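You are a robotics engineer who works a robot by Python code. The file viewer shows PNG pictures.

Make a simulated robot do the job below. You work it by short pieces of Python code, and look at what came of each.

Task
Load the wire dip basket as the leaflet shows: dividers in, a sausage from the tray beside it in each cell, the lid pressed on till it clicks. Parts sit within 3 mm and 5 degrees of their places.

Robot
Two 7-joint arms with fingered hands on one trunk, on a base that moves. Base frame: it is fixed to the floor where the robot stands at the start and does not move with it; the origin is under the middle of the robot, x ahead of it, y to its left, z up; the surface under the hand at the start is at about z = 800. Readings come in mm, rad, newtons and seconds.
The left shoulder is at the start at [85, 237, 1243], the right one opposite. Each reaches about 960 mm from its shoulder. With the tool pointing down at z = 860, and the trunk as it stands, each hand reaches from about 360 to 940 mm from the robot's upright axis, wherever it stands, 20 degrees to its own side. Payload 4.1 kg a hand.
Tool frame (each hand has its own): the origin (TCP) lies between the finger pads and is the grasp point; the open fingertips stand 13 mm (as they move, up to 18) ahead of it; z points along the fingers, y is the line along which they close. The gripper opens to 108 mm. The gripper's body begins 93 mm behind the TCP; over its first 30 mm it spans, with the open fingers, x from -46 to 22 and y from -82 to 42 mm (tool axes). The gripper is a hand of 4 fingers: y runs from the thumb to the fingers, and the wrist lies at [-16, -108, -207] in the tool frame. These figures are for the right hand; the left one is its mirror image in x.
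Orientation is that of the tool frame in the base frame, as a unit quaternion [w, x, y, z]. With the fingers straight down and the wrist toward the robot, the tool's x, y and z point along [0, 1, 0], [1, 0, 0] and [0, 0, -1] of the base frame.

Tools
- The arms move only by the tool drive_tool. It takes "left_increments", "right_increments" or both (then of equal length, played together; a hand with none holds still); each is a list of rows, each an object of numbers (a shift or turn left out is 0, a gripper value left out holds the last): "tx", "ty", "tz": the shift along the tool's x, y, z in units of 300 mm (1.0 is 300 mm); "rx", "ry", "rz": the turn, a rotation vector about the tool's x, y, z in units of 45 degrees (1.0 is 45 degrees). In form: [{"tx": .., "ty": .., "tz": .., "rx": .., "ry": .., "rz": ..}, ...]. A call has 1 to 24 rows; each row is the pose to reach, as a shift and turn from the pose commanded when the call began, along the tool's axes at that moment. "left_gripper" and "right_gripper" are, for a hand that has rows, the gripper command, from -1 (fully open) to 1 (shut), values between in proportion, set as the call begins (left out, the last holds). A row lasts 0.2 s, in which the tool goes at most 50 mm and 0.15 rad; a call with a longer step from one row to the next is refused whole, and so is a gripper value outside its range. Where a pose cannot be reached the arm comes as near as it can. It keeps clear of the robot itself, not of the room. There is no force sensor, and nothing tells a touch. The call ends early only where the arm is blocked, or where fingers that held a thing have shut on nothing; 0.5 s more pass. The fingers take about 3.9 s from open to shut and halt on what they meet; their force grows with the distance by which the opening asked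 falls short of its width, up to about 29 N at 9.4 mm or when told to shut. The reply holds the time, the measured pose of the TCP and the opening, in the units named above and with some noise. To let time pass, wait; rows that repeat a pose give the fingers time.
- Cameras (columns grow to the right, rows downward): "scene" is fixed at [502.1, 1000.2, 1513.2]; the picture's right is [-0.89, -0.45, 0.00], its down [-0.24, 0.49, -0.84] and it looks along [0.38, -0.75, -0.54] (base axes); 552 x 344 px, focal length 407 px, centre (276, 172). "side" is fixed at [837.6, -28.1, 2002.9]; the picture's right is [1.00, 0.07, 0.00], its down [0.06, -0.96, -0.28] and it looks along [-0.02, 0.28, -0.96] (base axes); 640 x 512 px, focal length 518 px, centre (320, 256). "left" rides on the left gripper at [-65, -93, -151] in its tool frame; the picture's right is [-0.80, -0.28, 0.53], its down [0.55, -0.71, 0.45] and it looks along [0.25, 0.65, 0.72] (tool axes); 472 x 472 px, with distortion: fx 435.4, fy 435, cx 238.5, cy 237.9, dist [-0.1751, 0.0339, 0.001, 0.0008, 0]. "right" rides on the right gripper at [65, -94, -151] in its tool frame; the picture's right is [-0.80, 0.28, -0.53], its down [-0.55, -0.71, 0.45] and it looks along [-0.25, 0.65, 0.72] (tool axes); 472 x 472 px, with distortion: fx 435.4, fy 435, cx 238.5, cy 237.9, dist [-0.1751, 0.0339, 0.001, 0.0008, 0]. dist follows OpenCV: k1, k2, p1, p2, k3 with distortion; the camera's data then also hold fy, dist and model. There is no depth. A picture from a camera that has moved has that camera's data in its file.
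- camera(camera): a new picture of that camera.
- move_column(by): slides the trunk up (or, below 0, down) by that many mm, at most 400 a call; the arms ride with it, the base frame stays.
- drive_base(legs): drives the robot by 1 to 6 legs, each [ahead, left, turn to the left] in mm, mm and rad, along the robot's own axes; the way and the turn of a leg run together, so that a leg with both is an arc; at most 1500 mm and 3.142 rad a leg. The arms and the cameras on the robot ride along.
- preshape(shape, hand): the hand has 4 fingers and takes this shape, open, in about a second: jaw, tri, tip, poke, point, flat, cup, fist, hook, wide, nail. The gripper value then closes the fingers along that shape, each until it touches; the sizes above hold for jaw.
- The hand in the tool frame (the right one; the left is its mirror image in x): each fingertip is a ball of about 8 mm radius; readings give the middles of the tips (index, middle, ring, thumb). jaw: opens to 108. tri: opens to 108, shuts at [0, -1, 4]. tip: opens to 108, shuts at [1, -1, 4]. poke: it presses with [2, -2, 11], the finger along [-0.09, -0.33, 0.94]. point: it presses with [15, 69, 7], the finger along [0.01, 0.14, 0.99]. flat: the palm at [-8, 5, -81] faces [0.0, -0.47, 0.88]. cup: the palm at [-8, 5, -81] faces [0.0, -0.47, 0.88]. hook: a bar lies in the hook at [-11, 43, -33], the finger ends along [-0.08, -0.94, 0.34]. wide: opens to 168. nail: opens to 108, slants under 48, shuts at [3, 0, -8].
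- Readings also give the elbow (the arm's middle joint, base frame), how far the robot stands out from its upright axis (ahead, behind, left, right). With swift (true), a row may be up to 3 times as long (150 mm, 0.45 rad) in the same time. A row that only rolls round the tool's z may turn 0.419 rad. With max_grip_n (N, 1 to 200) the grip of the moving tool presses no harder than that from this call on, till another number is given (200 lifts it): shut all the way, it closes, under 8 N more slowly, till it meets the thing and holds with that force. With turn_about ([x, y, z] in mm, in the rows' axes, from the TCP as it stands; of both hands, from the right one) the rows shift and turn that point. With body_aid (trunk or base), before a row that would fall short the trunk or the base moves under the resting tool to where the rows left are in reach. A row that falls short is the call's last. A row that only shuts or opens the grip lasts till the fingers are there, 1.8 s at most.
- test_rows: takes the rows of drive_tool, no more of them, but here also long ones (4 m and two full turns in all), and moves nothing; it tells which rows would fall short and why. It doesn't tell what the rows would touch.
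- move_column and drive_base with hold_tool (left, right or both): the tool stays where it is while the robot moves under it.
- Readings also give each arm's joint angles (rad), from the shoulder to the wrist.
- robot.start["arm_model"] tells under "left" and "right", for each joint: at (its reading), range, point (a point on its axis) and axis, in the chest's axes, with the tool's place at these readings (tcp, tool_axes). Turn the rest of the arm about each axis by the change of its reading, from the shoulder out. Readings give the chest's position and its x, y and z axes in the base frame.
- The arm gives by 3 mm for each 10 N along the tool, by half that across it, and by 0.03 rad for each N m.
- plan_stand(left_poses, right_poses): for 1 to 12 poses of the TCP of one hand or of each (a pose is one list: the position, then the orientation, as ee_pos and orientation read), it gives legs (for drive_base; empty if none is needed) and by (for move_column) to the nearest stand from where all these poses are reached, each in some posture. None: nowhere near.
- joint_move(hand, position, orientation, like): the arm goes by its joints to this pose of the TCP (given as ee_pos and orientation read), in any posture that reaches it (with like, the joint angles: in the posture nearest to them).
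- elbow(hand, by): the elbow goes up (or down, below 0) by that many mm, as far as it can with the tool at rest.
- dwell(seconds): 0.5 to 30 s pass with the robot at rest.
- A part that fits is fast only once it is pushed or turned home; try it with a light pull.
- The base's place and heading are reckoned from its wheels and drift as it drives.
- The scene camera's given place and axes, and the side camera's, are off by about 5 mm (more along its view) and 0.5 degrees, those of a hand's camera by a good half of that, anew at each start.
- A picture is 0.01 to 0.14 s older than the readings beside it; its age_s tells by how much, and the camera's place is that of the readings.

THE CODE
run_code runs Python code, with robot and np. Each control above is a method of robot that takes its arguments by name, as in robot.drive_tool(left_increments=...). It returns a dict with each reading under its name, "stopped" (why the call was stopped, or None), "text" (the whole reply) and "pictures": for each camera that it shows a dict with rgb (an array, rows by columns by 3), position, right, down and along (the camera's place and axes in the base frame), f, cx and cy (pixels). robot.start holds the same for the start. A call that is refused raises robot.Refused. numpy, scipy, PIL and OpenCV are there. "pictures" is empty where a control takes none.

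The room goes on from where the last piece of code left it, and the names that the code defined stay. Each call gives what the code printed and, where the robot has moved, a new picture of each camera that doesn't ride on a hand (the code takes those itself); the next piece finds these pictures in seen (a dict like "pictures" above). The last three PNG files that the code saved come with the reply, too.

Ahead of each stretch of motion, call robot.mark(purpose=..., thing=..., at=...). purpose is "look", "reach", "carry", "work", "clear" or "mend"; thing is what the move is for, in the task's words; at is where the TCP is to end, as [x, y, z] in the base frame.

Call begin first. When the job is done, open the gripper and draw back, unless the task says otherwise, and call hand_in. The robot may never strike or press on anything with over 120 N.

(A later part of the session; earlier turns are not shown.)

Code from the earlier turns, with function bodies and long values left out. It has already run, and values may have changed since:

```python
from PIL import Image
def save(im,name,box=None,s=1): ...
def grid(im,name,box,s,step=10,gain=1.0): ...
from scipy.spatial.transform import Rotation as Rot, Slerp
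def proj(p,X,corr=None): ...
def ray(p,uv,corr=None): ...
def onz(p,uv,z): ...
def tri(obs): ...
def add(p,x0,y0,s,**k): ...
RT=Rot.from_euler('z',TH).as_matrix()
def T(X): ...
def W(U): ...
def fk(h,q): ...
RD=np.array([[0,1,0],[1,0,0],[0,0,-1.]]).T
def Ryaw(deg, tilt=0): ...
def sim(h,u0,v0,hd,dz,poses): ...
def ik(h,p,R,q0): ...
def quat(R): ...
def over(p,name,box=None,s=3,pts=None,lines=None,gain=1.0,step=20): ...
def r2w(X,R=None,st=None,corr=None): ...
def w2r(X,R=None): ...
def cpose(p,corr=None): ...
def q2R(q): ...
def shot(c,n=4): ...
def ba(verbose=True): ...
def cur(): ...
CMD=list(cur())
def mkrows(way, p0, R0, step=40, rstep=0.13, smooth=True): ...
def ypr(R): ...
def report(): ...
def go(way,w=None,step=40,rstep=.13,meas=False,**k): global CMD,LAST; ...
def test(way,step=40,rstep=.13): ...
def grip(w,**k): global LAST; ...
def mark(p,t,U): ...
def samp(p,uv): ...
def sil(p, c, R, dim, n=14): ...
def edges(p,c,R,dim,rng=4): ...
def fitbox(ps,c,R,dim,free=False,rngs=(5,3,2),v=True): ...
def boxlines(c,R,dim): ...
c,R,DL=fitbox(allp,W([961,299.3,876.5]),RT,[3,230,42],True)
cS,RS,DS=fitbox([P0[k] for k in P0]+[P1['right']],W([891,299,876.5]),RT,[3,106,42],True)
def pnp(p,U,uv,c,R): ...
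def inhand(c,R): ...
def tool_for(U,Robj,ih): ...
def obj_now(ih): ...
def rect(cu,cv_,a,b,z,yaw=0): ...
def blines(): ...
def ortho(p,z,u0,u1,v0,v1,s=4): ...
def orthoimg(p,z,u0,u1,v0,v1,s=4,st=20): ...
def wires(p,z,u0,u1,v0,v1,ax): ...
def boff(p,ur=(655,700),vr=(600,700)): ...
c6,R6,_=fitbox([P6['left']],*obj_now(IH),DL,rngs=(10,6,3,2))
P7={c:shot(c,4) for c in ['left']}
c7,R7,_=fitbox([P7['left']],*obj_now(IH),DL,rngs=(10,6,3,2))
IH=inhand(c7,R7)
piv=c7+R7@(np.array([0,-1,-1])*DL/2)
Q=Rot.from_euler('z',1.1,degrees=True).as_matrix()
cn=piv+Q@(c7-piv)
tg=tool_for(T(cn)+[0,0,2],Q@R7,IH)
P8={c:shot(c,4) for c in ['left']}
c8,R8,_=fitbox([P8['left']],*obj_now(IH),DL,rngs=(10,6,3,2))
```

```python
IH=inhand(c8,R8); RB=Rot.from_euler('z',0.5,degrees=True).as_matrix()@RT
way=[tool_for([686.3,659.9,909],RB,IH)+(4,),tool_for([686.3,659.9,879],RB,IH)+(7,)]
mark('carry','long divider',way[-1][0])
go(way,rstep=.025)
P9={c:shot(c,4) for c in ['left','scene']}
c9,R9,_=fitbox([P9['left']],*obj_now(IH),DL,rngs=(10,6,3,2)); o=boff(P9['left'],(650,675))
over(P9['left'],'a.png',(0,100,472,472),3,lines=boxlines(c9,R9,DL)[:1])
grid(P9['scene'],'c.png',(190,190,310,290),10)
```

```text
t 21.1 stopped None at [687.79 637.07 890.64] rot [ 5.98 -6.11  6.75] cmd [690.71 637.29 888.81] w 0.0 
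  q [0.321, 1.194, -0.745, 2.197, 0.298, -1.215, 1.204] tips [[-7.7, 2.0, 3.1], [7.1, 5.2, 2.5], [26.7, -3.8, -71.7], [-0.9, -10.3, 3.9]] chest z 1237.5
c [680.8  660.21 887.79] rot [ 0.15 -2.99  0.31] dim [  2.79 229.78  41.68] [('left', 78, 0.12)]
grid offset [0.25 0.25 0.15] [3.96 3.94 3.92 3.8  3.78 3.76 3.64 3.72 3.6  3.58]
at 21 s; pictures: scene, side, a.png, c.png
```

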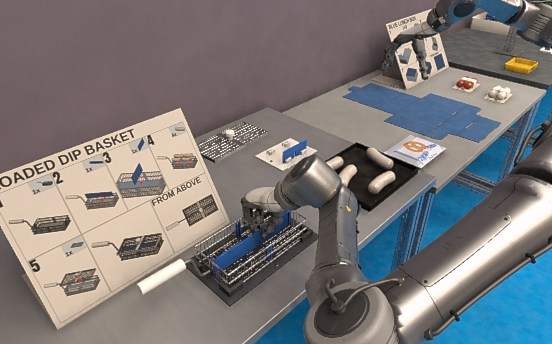

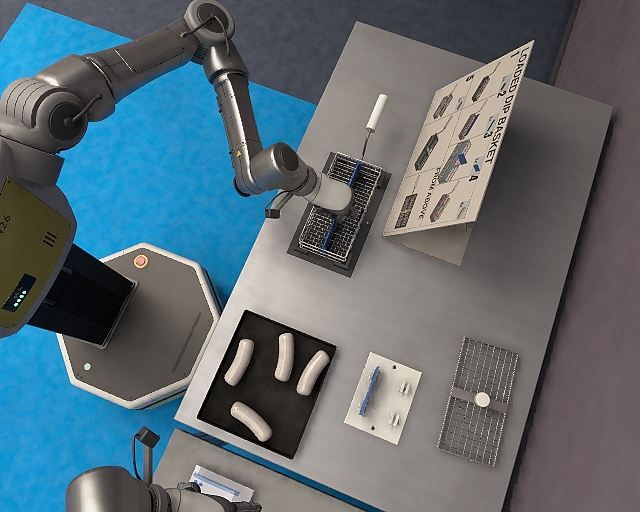

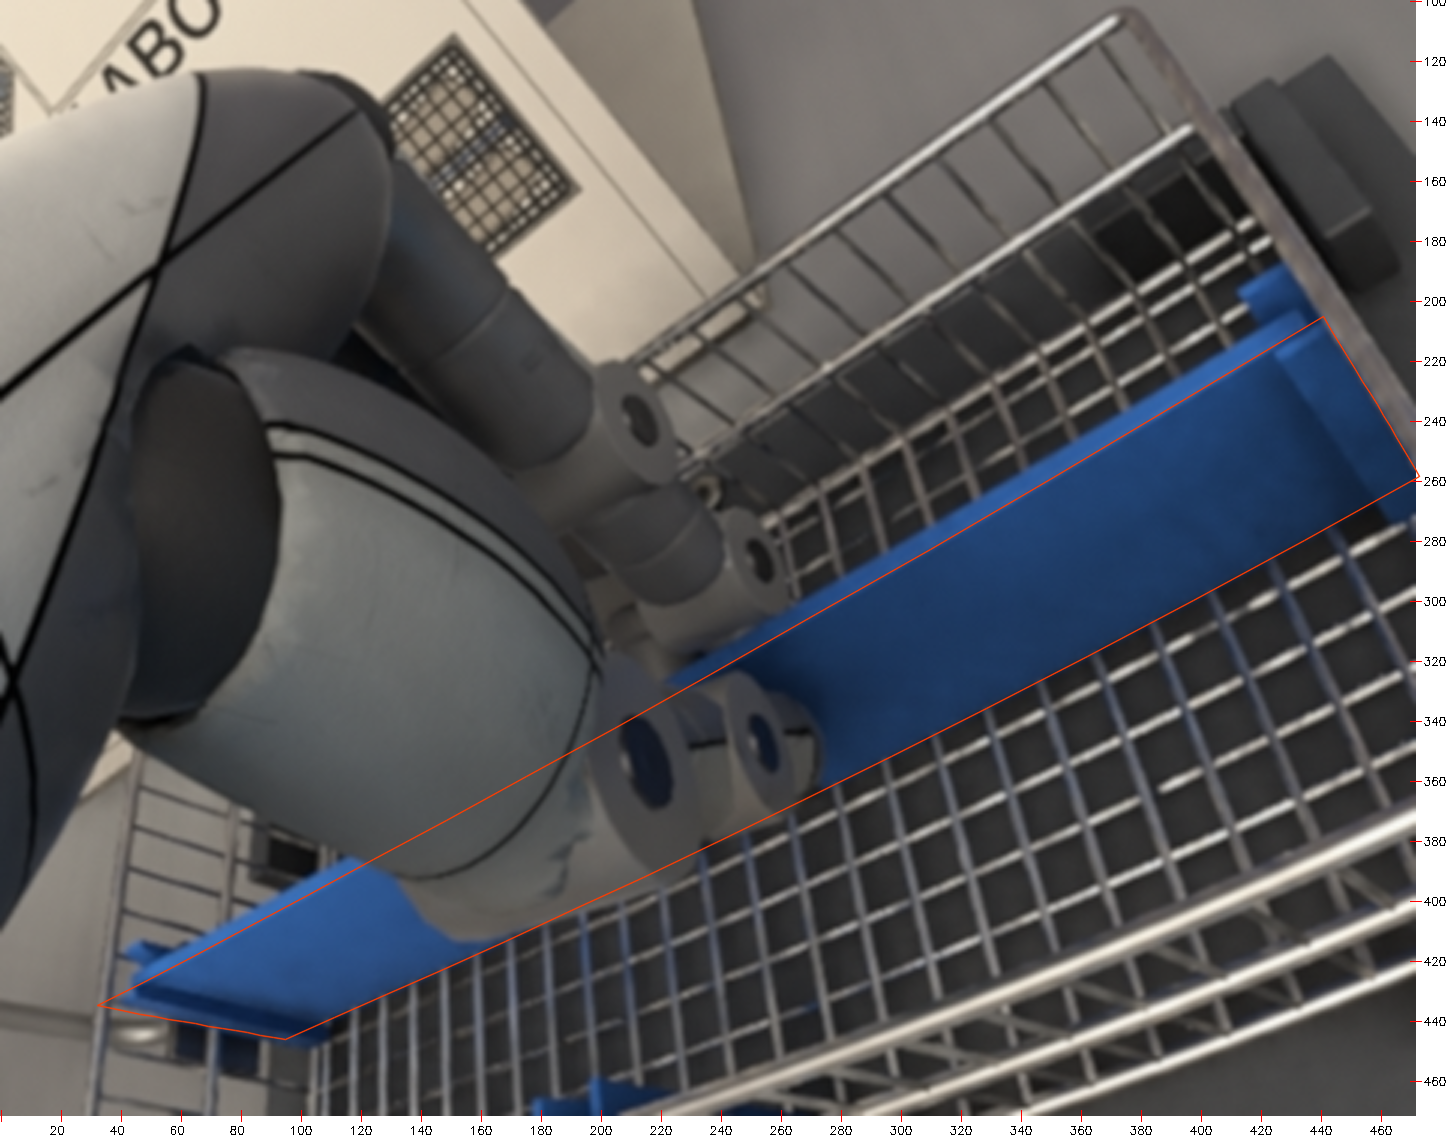

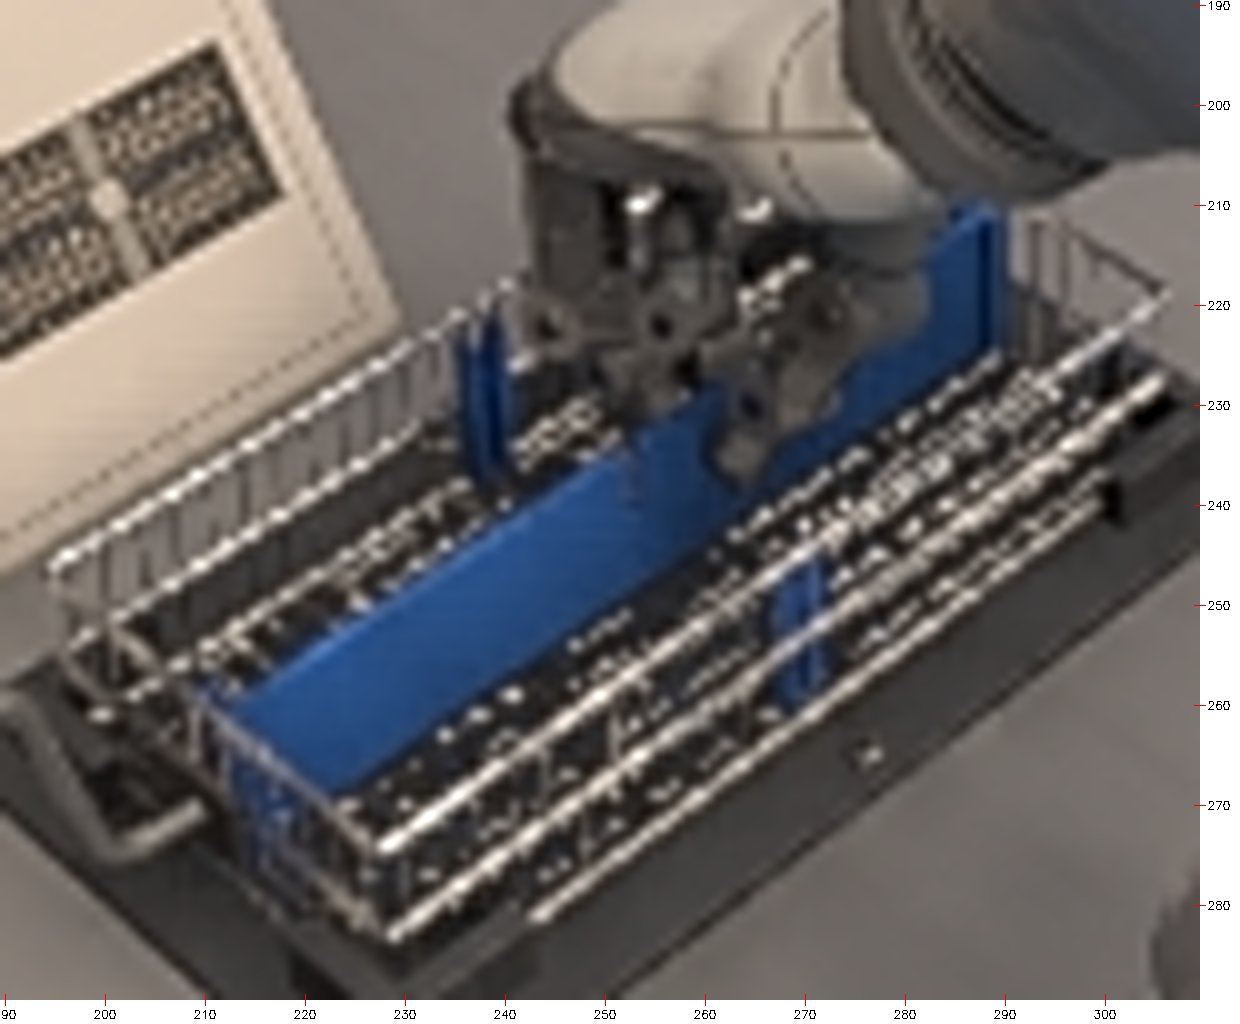

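```python
def onu(p,uv,u,ax=0):
    o,d=ray(p,uv); o,d=T(o),T(d); return o+d*(u-o[ax])/d[ax]
E=edges(P9['left'],c9,R9,DL,3)
for u,a,n in E[::3]:
    if abs(u[1])<.9: print(u,[onu(P9['left'],a,uc+u[0]*1.4) for uc in (686.0,687.0)])
for v in(565,600,640,700,735): print(v,wires(P9['left'],857,645,685,v,v+24,0))
Image.fromarray(np.vstack([orthoimg(P9['left'],857,610,760,520,800),orthoimg(P9['left'],904.5,610,760,520,800)])).save('a.png')
over(P9['left'],'b.png',(20,395,130,472),12,gain=1.4,step=10)
over(P9['left'],'c.png',(380,170,472,300),8,gain=1.6,step=10)
```

```text
[-1.   -0.89 -1.  ] [array([684.6 , 558.01, 860.56]), array([685.6 , 558.15, 858.8 ])]
[-1.   -0.76 -1.  ] [array([684.6 , 574.5 , 860.21]), array([685.6 , 574.82, 858.44])]
[-1.   -0.62 -1.  ] [array([684.6 , 591.02, 860.06]), array([685.6 , 591.52, 858.29])]
[-1.   -0.48 -1.  ] [array([684.6 , 607.52, 860.09]), array([685.6 , 608.2 , 858.32])]
[-1.   -0.34 -1.  ] [array([684.6 , 624.09, 859.97]), array([685.6 , 624.95, 858.2 ])]
[-1.   -0.21 -1.  ] [array([684.6 , 640.82, 859.56]), array([685.6 , 641.86, 857.79])]
[-1.    0.57 -1.  ] [array([684.6 , 735.21, 859.37]), array([685.6 , 737.29, 857.6 ])]
[-1.    0.71 -1.  ] [array([684.6 , 752.17, 859.09]), array([685.6 , 754.43, 857.31])]
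[-1.    0.85 -1.  ] [array([684.6 , 769.11, 858.89]), array([685.6 , 771.56, 857.11])]
[ 1.   -0.85  1.  ] [array([687.4 , 563.82, 901.07]), array([688.4 , 564.01, 899.79])]
[ 1.   -0.71  1.  ] [array([687.4 , 580.68, 901.  ]), array([688.4 , 581.06, 899.72])]
[ 1.   -0.57  1.  ] [array([687.4 , 597.57, 900.97]), array([688.4 , 598.13, 899.69])]
[ 1.   -0.44  1.  ] [array([687.4 , 614.54, 900.8 ]), array([688.4 , 615.27, 899.52])]
[ 1.  -0.3  1. ] [array([687.4 , 631.61, 900.49]), array([688.4 , 632.53, 899.21])]
[1.   0.39 1.  ] [array([687.4 , 716.64, 900.61]), array([688.4 , 718.46, 899.33])]
[1.   0.53 1.  ] [array([687.4 , 734.16, 900.15]), array([688.4 , 736.17, 898.86])]
[1.   0.66 1.  ] [array([687.4 , 751.34, 900.11]), array([688.4 , 753.53, 898.82])]
[1.   0.89 1.  ] [array([687.4 , 780.62, 899.56]), array([688.4 , 783.12, 898.26])]
565 [681.5 672.3 663.2 654.1 645.9]
600 [681.5 672.4 663.2 654.1]
640 [681.5 672.4 663.3 654.2]
700 [681.5 672.4 663.3 654.6]
735 [680.9 663.1]
at 21 s; pictures: a.png, b.png, c.png
```

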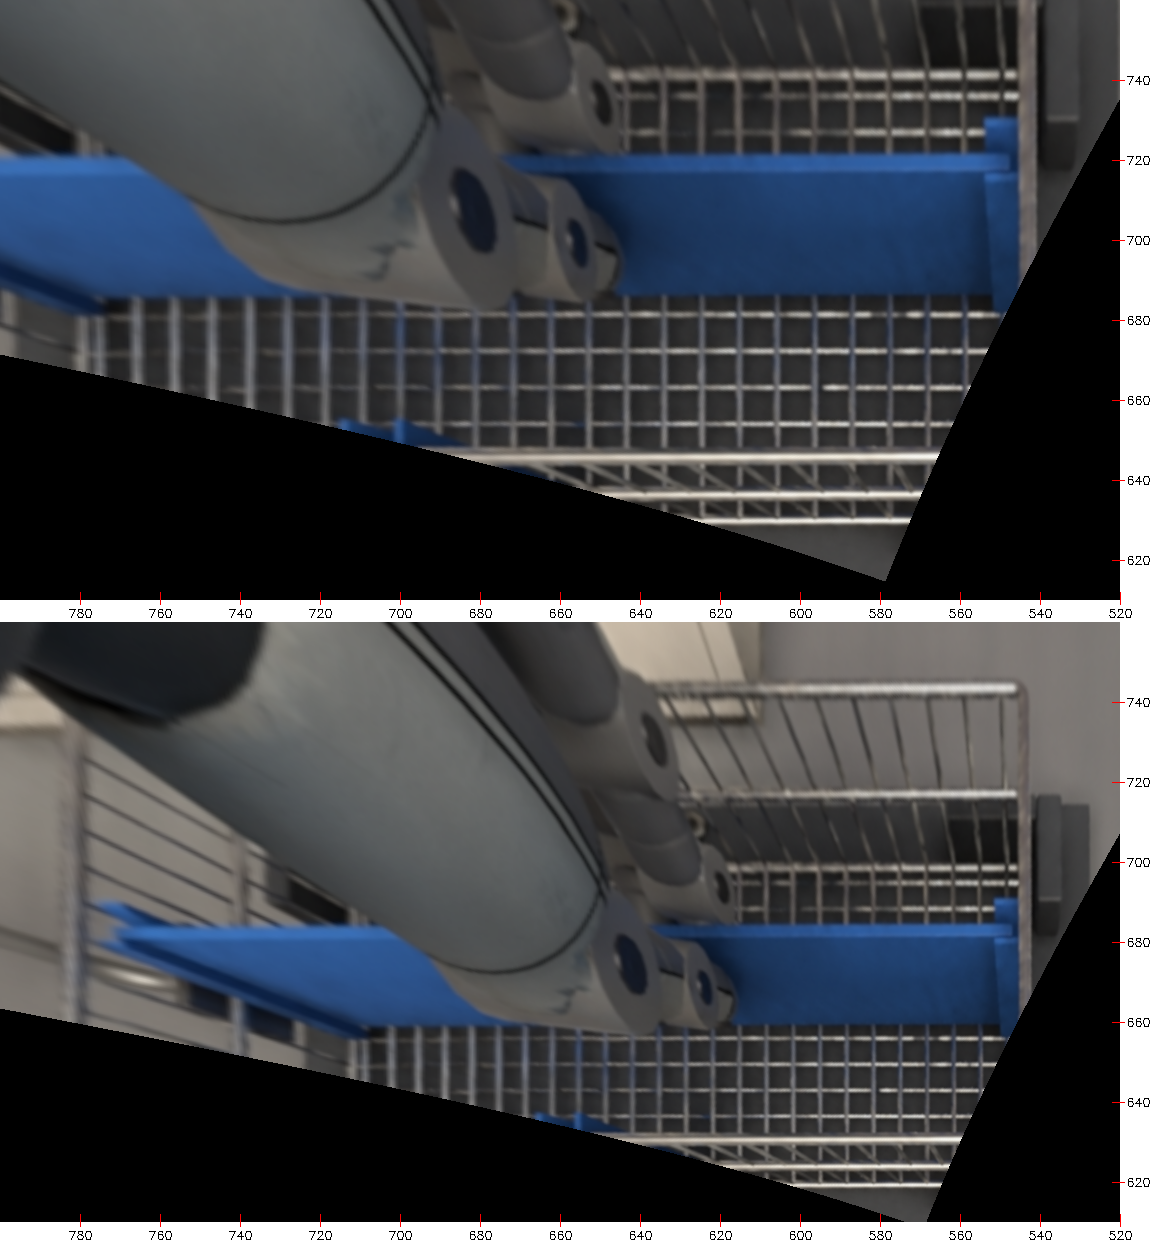

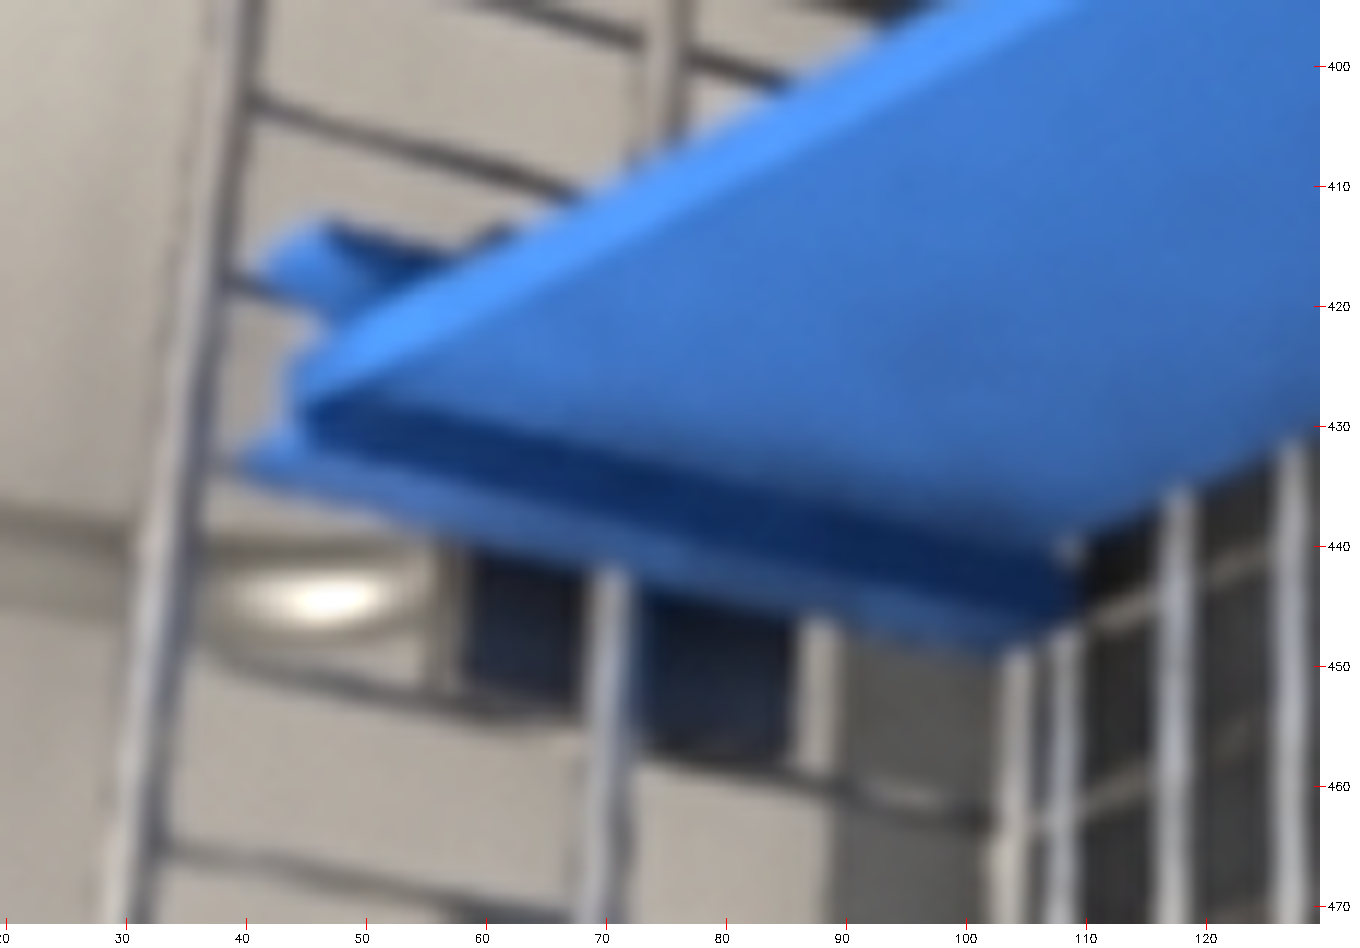

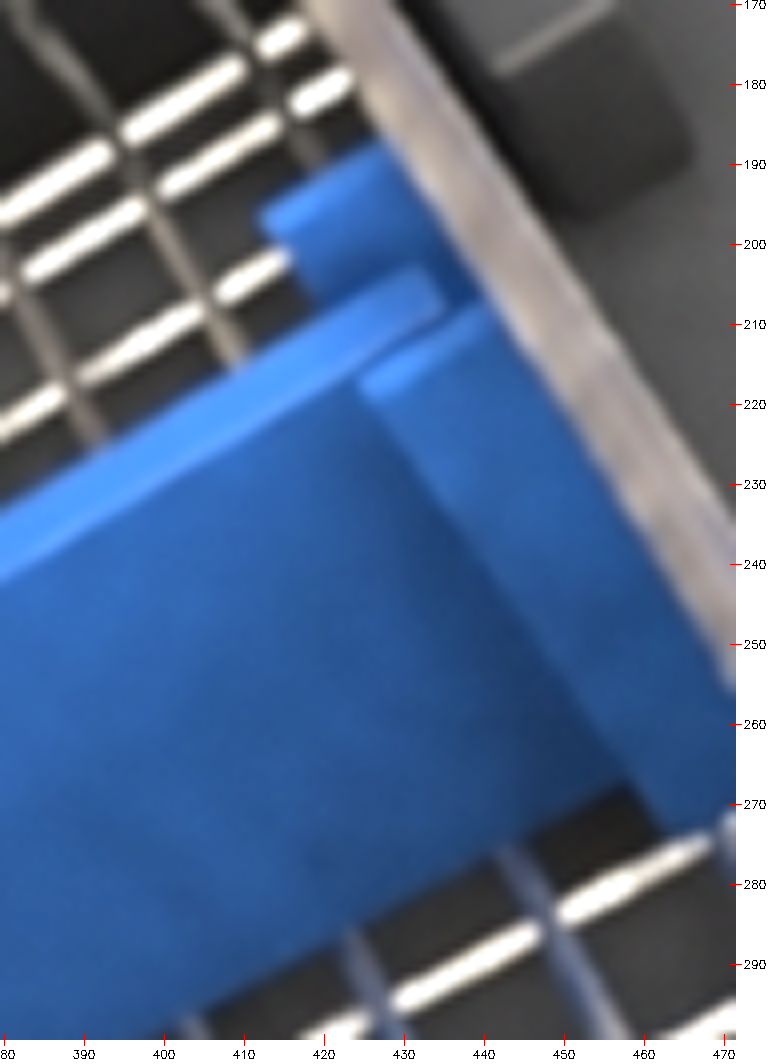

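```python
U=T(CMD[0]); Rc=CMD[1]
mark('work','long divider',U+[0,0,-2.5]); go([(U+[0,-0.5,-2.5],Rc)],step=2)
mark('clear','long divider',[700,625,985]); grip(26)
def Rt(x,y,z): return RT@Rot.from_euler('xyz',[x,y,z],degrees=True).as_matrix()@RD
go([(U+[0,0,35],Rc,18),([695,620,975],Rt(2,-6,5),30)])
P10={c:shot(c,4) for c in ['left','scene','side']}
o=boff(P10['left'],(650,675))
grid(P10['left'],'a.png',(0,130,472,472),3,20)
Image.fromarray(np.vstack([orthoimg(P10['left'],857,610,760,520,800),orthoimg(P10['left'],900,610,760,520,800)])).save('b.png')
grid(P10['scene'],'c.png',(190,190,310,290),10)
```

```text
t 22.0 stopped None at [687.66 636.5  890.24] rot [ 5.93 -6.35  6.58] cmd [690.71 636.79 886.31] w 0.0 
  q [0.319, 1.192, -0.747, 2.196, 0.293, -1.215, 1.204] tips [[-9.7, 2.2, 3.7], [9.3, 5.2, 2.2], [26.7, -3.8, -71.7], [-0.9, -10.3, 3.9]] chest z 1236.7
t 23.5 stopped None at [687.77 635.81 887.34] rot [ 6.07 -6.18  6.74] cmd [690.71 636.79 886.31] w 26.9 
  q [0.318, 1.189, -0.749, 2.196, 0.29, -1.216, 1.208] tips [[-9.9, 20.5, 4.2], [9.6, 21.0, 4.2], [27.2, -7.4, -61.0], [1.0, -22.4, 2.9]] chest z 1236.6
t 24.8 stopped None at [692.2  620.3  976.04] rot [ 2.14 -5.95  5.02] cmd [695. 620. 975.] w 26.7 
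  q [0.422, 1.302, -0.648, 2.314, 0.545, -1.257, 1.192] tips [[-9.9, 20.5, 4.2], [9.6, 21.0, 4.2], [27.4, -7.3, -60.5], [1.0, -22.4, 2.9]] chest z 1237.2
grid offset [-0.85 -0.75 -0.75] [1.76 1.74 1.82 1.9  1.88 1.86 1.84 1.82 1.9  1.88]
at 25 s; pictures: scene, side, a.png, b.png, c.png
```

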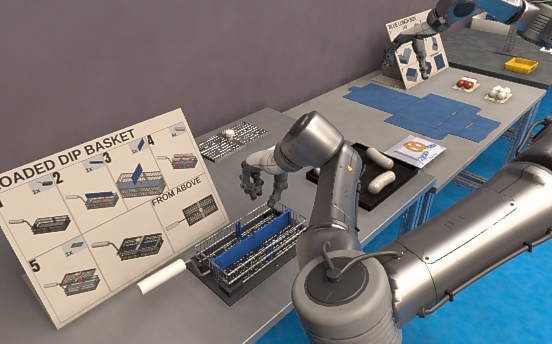

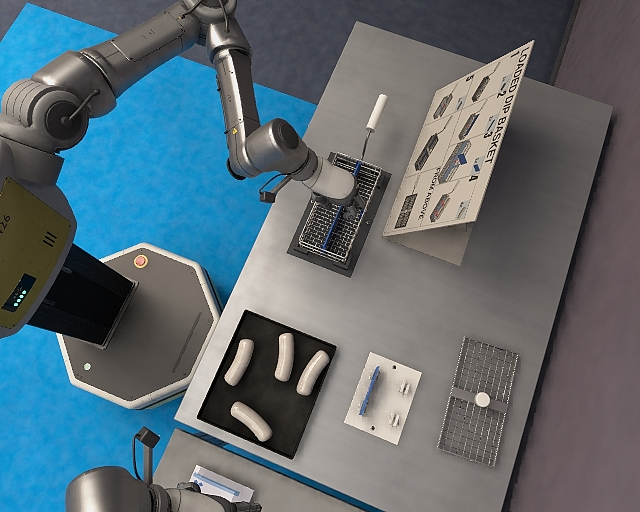

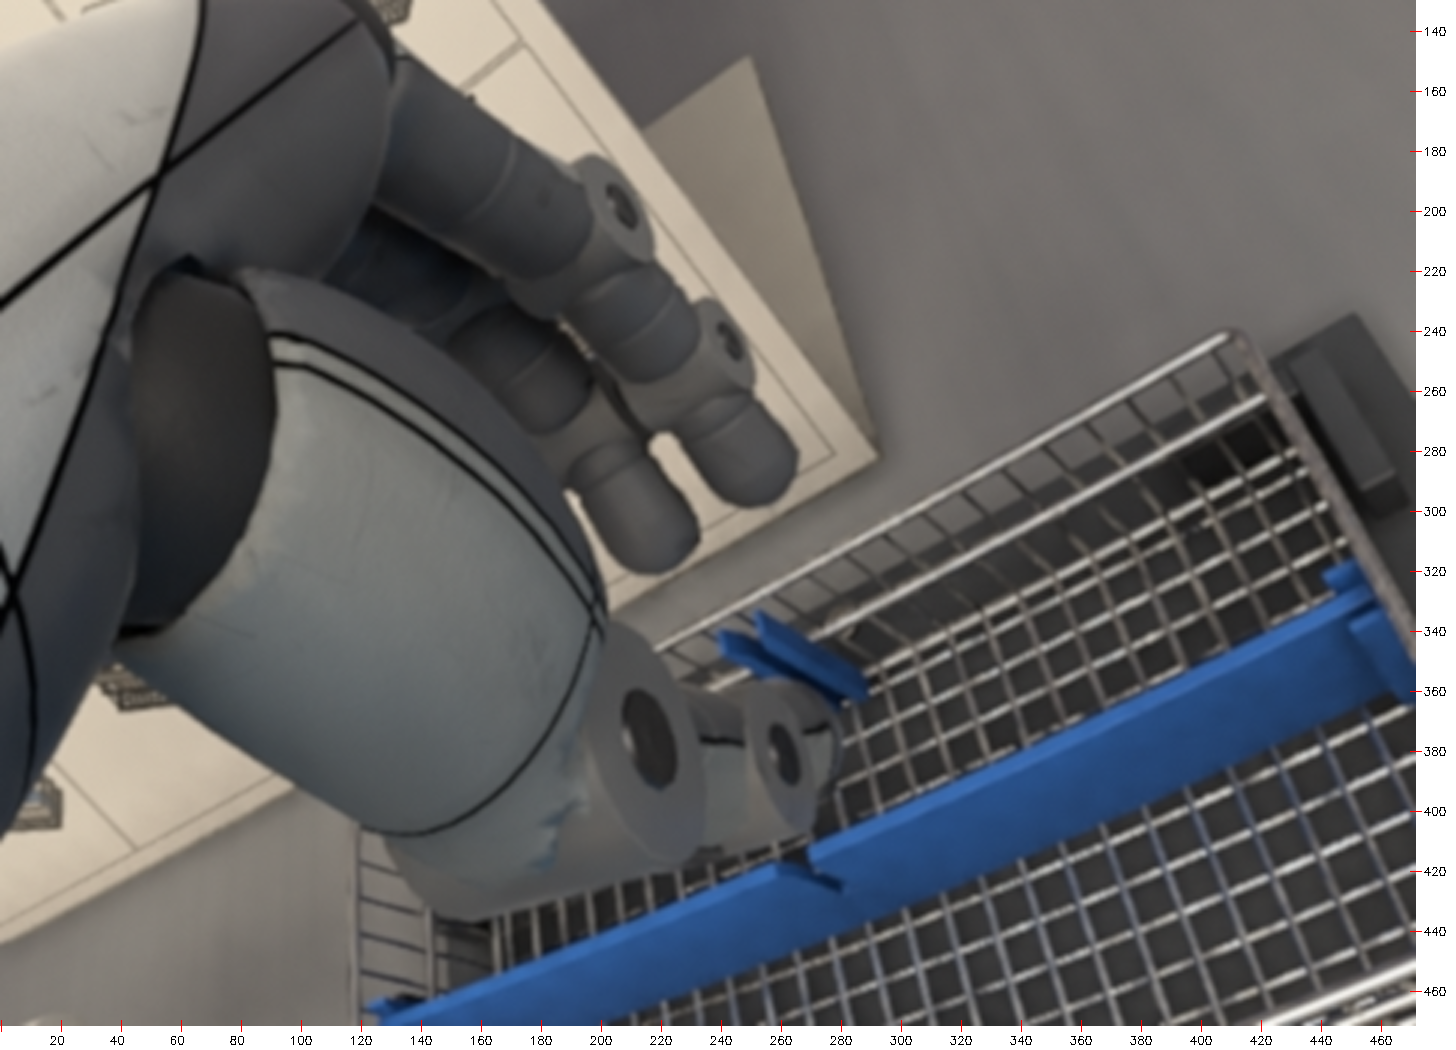

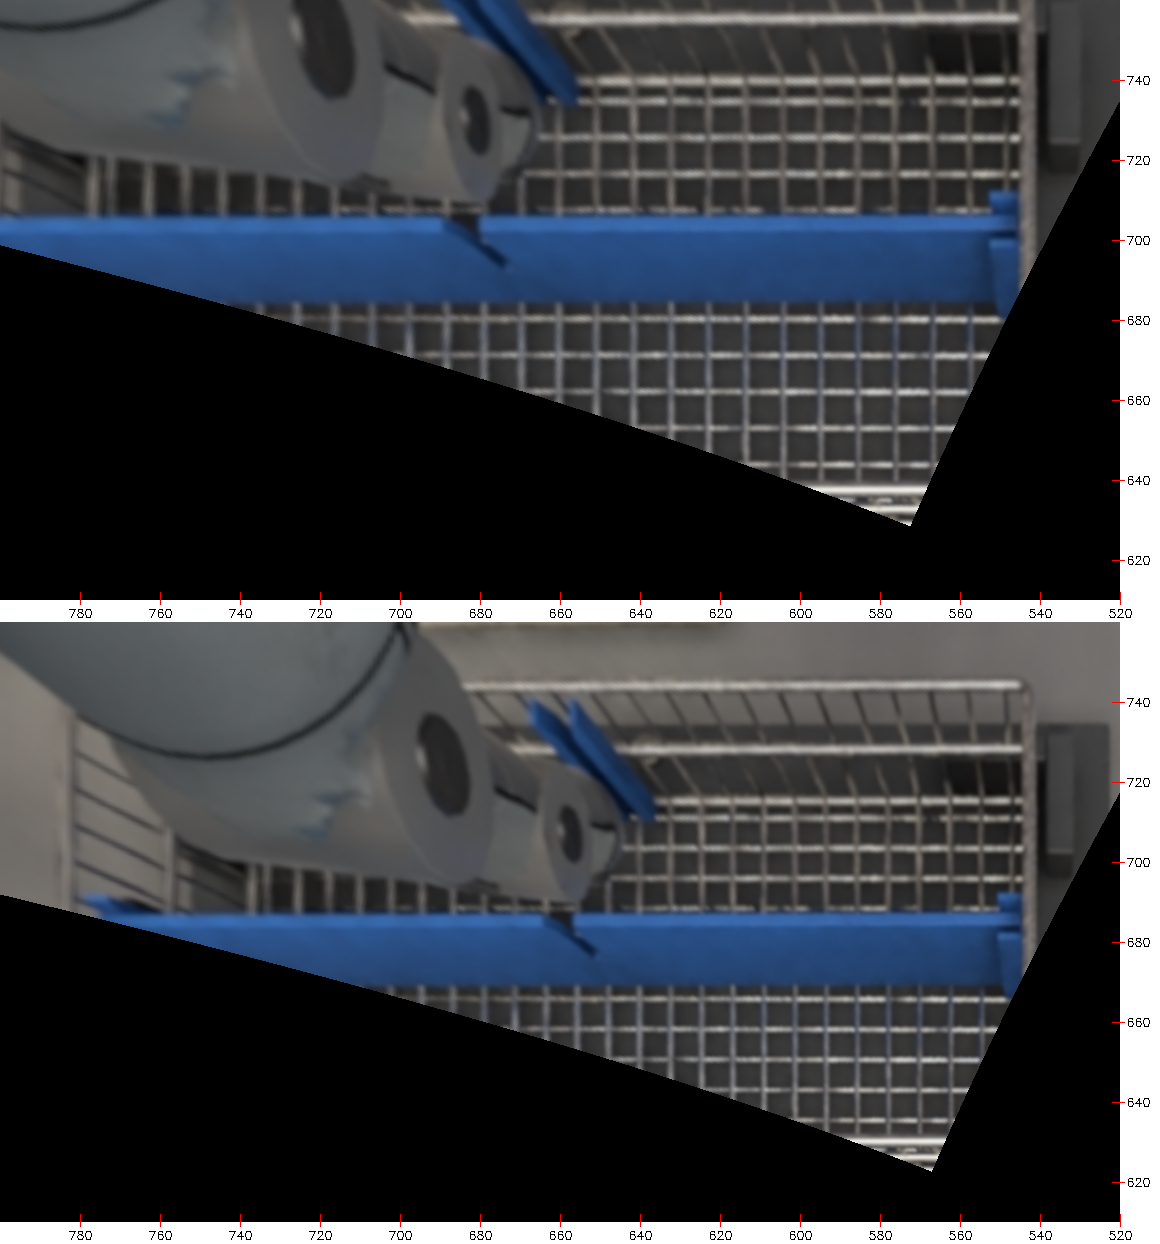

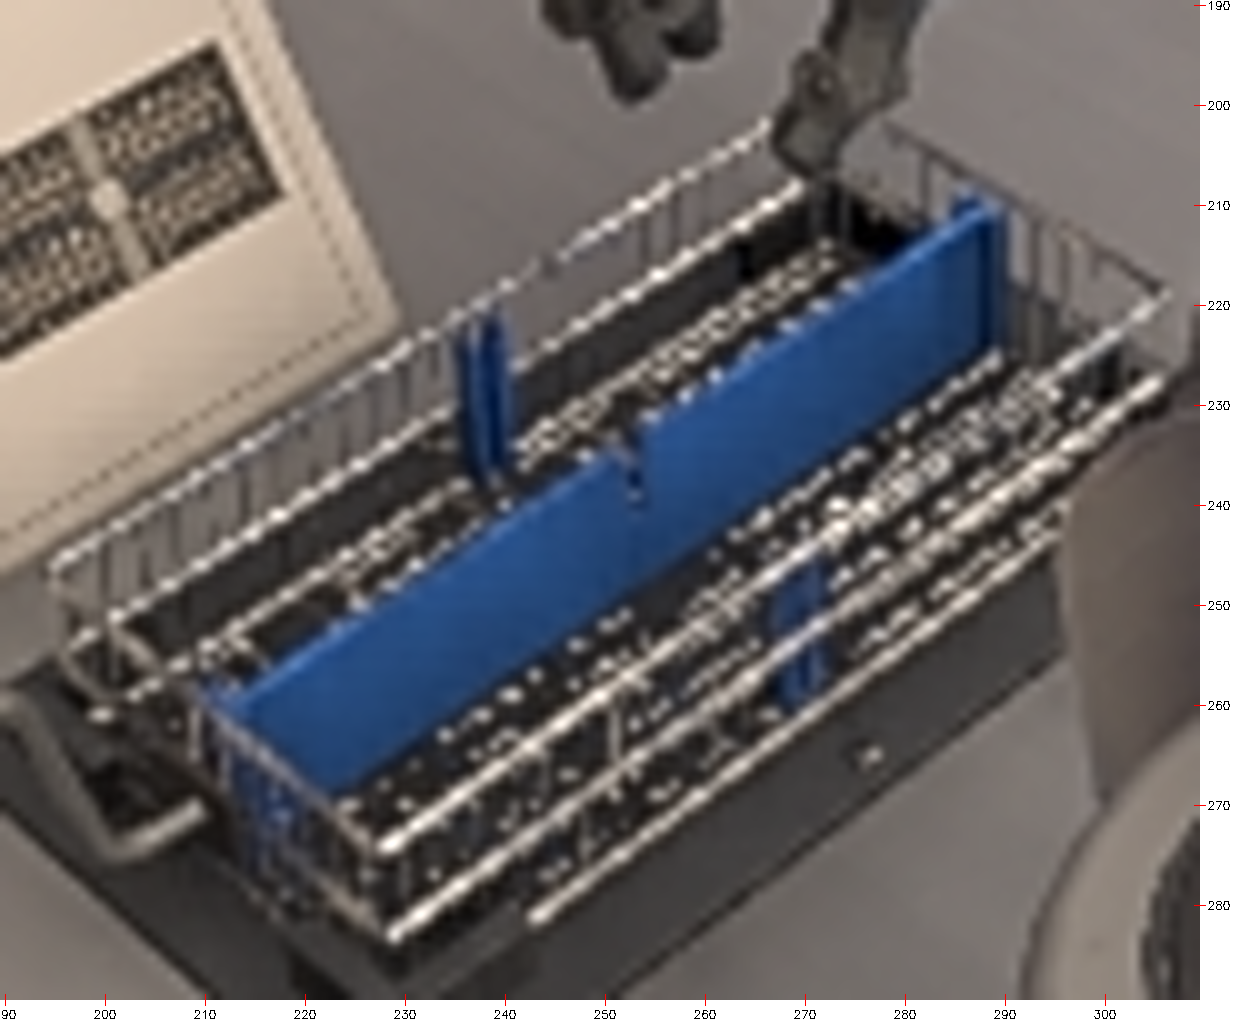

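```python
Rg=Rt(0,-5,3)
mark('reach','short divider',[895,275.5,888.5])
go([([860,320,975],Rg,45),([895,275.5,930],Rg,28),([895,275.5,888.5],Rg,16)])
P11={c:shot(c,4) for c in ['left']}
DS=np.array([2.8,105.0,41.6])
c11,R11,_=fitbox([P11['left']],cS,RT,DS,rngs=(8,5,3,2))
over(P11['left'],'a.png',(0,130,472,472),3,lines=boxlines(c11,R11,DS))
```

```text
t 28.9 stopped None at [894.98 273.48 887.93] rot [ 0.1  -5.12  2.92] cmd [895.  275.5 888.5] w 26.7 
  q [1.018, 0.356, -1.087, 1.377, 0.36, -1.29, 1.257] tips [[-9.9, 20.5, 4.2], [9.6, 21.0, 4.2], [27.4, -7.3, -60.5], [1.0, -22.4, 2.9]] chest z 1236.1
c [890.81 299.28 876.98] rot [0.29 0.03 0.38] dim [  2.8 105.   41.6] [('left', 37, 0.05)]
at 29 s; pictures: scene, side, a.png
```

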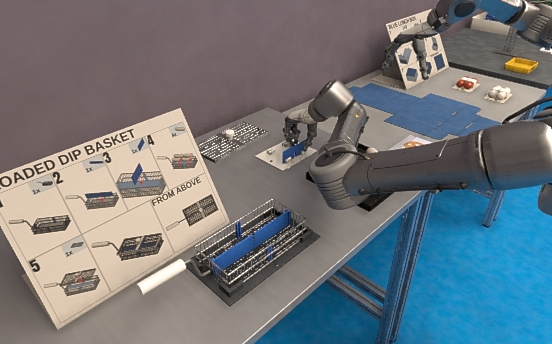

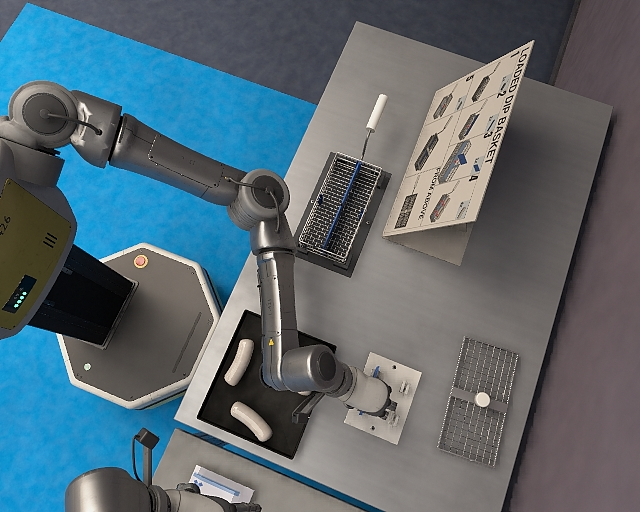

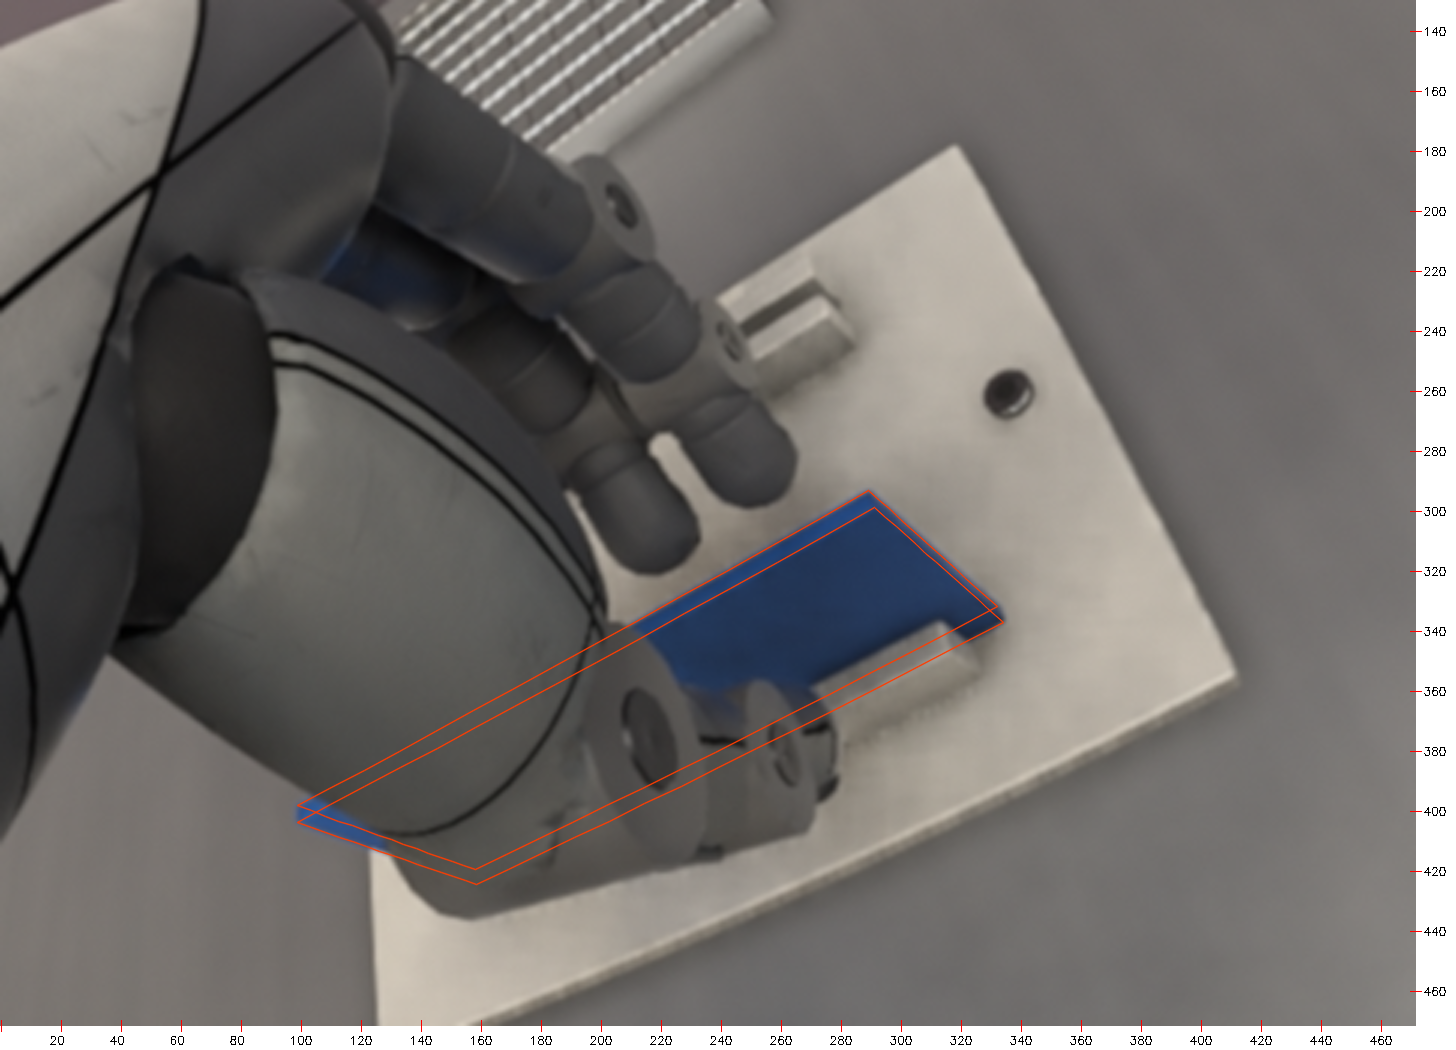

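```python
go([([893.4,277,888.5],Rg)],w=0,step=.4,max_grip_n=20)
P12={c:shot(c,4) for c in ['left']}
c12,R12,_=fitbox([P12['left']],c11,R11,DS,rngs=(8,5,3,2))
over(P12['left'],'a.png',(60,250,360,450),4,lines=boxlines(c12,R12,DS))
IH=inhand(c12,R12)
def Rz(d): return Rot.from_euler('z',d,degrees=True).as_matrix()
way=[([893.4,277,908],Rg,10),([890,280,950],Rg,25),tool_for([780,450,985],Rz(-40)@RT,IH),tool_for([690,635,985],Rz(-84)@RT,IH),tool_for([686,661,955],Rz(-90)@RT,IH)+(25,)]
test(way+[tool_for([686,661,878],Rz(-90)@RT,IH)],rstep=.14)
```

```text
t 32.0 stopped None at [891.7  276.21 889.33] rot [ 0.1  -5.12  2.92] cmd [893.4 277.  888.5] w 0.1 
  q [1.012, 0.363, -1.086, 1.393, 0.358, -1.299, 1.258] tips [[-10.3, 5.8, 5.2], [7.9, 6.4, 4.3], [27.3, -3.5, -71.4], [-0.6, -8.2, 3.3]] chest z 1236.1
c [890.22 299.59 878.89] rot [-0.55  1.43 -0.51] dim [  2.8 105.   41.6] [('left', 43, 0.08)]
19 every row is in reach
left fingertips at the last pose, as now bent (base frame): [[823.0, 424.0, 886.0], [841.0, 418.0, 886.0], [865.0, 431.0, 959.0], [836.0, 434.0, 885.0]]
at 32 s; pictures: scene, side, a.png
```

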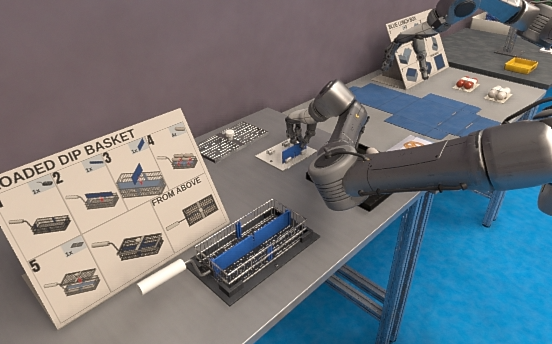

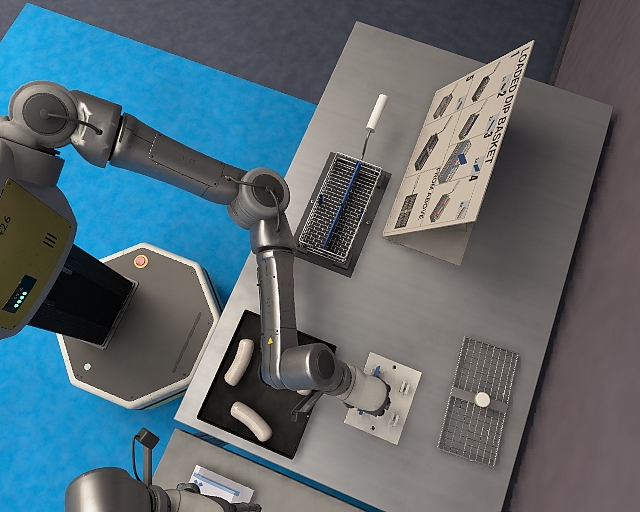

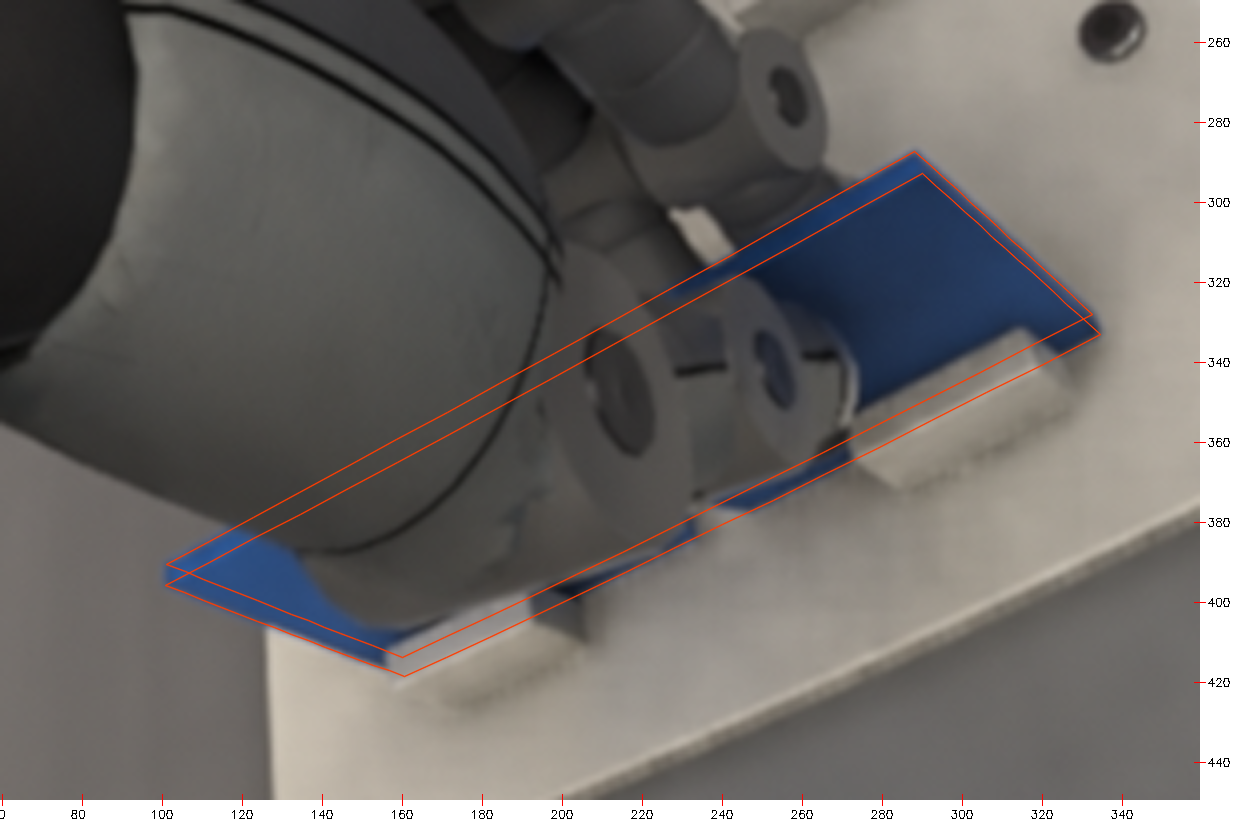

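```python
mark('carry','short divider',[662,660,889])
go(way,rstep=.14)
P13={c:shot(c,4) for c in ['left','side','scene']}
c13,R13,_=fitbox([P13['left']],*obj_now(IH),DS,rngs=(12,6,3,2))
over(P13['left'],'a.png',(0,170,472,472),3,lines=boxlines(c13,R13,DS))
Image.fromarray(np.vstack([orthoimg(P13['left'],857,610,760,520,800),orthoimg(P13['left'],903,610,760,520,800)])).save('b.png')
```

```text
t 36.7 stopped None at [659.8  658.79 964.65] rot [  0.07  -6.33 -86.28] cmd [663.35 657.86 964.48] w 0.1 
  q [0.634, 1.419, -0.642, 1.754, 2.19, -1.21, -1.21] tips [[-7.2, 5.4, 3.6], [8.6, 4.4, 3.0], [27.3, -3.5, -71.4], [-1.6, -8.8, 1.9]] chest z 1236.9
c [691.48 643.   925.85] rot [ -4.17   9.34 -87.13] dim [  2.8 105.   41.6] [('left', 35, 0.14)]
at 37 s; pictures: scene, side, a.png, b.png
```

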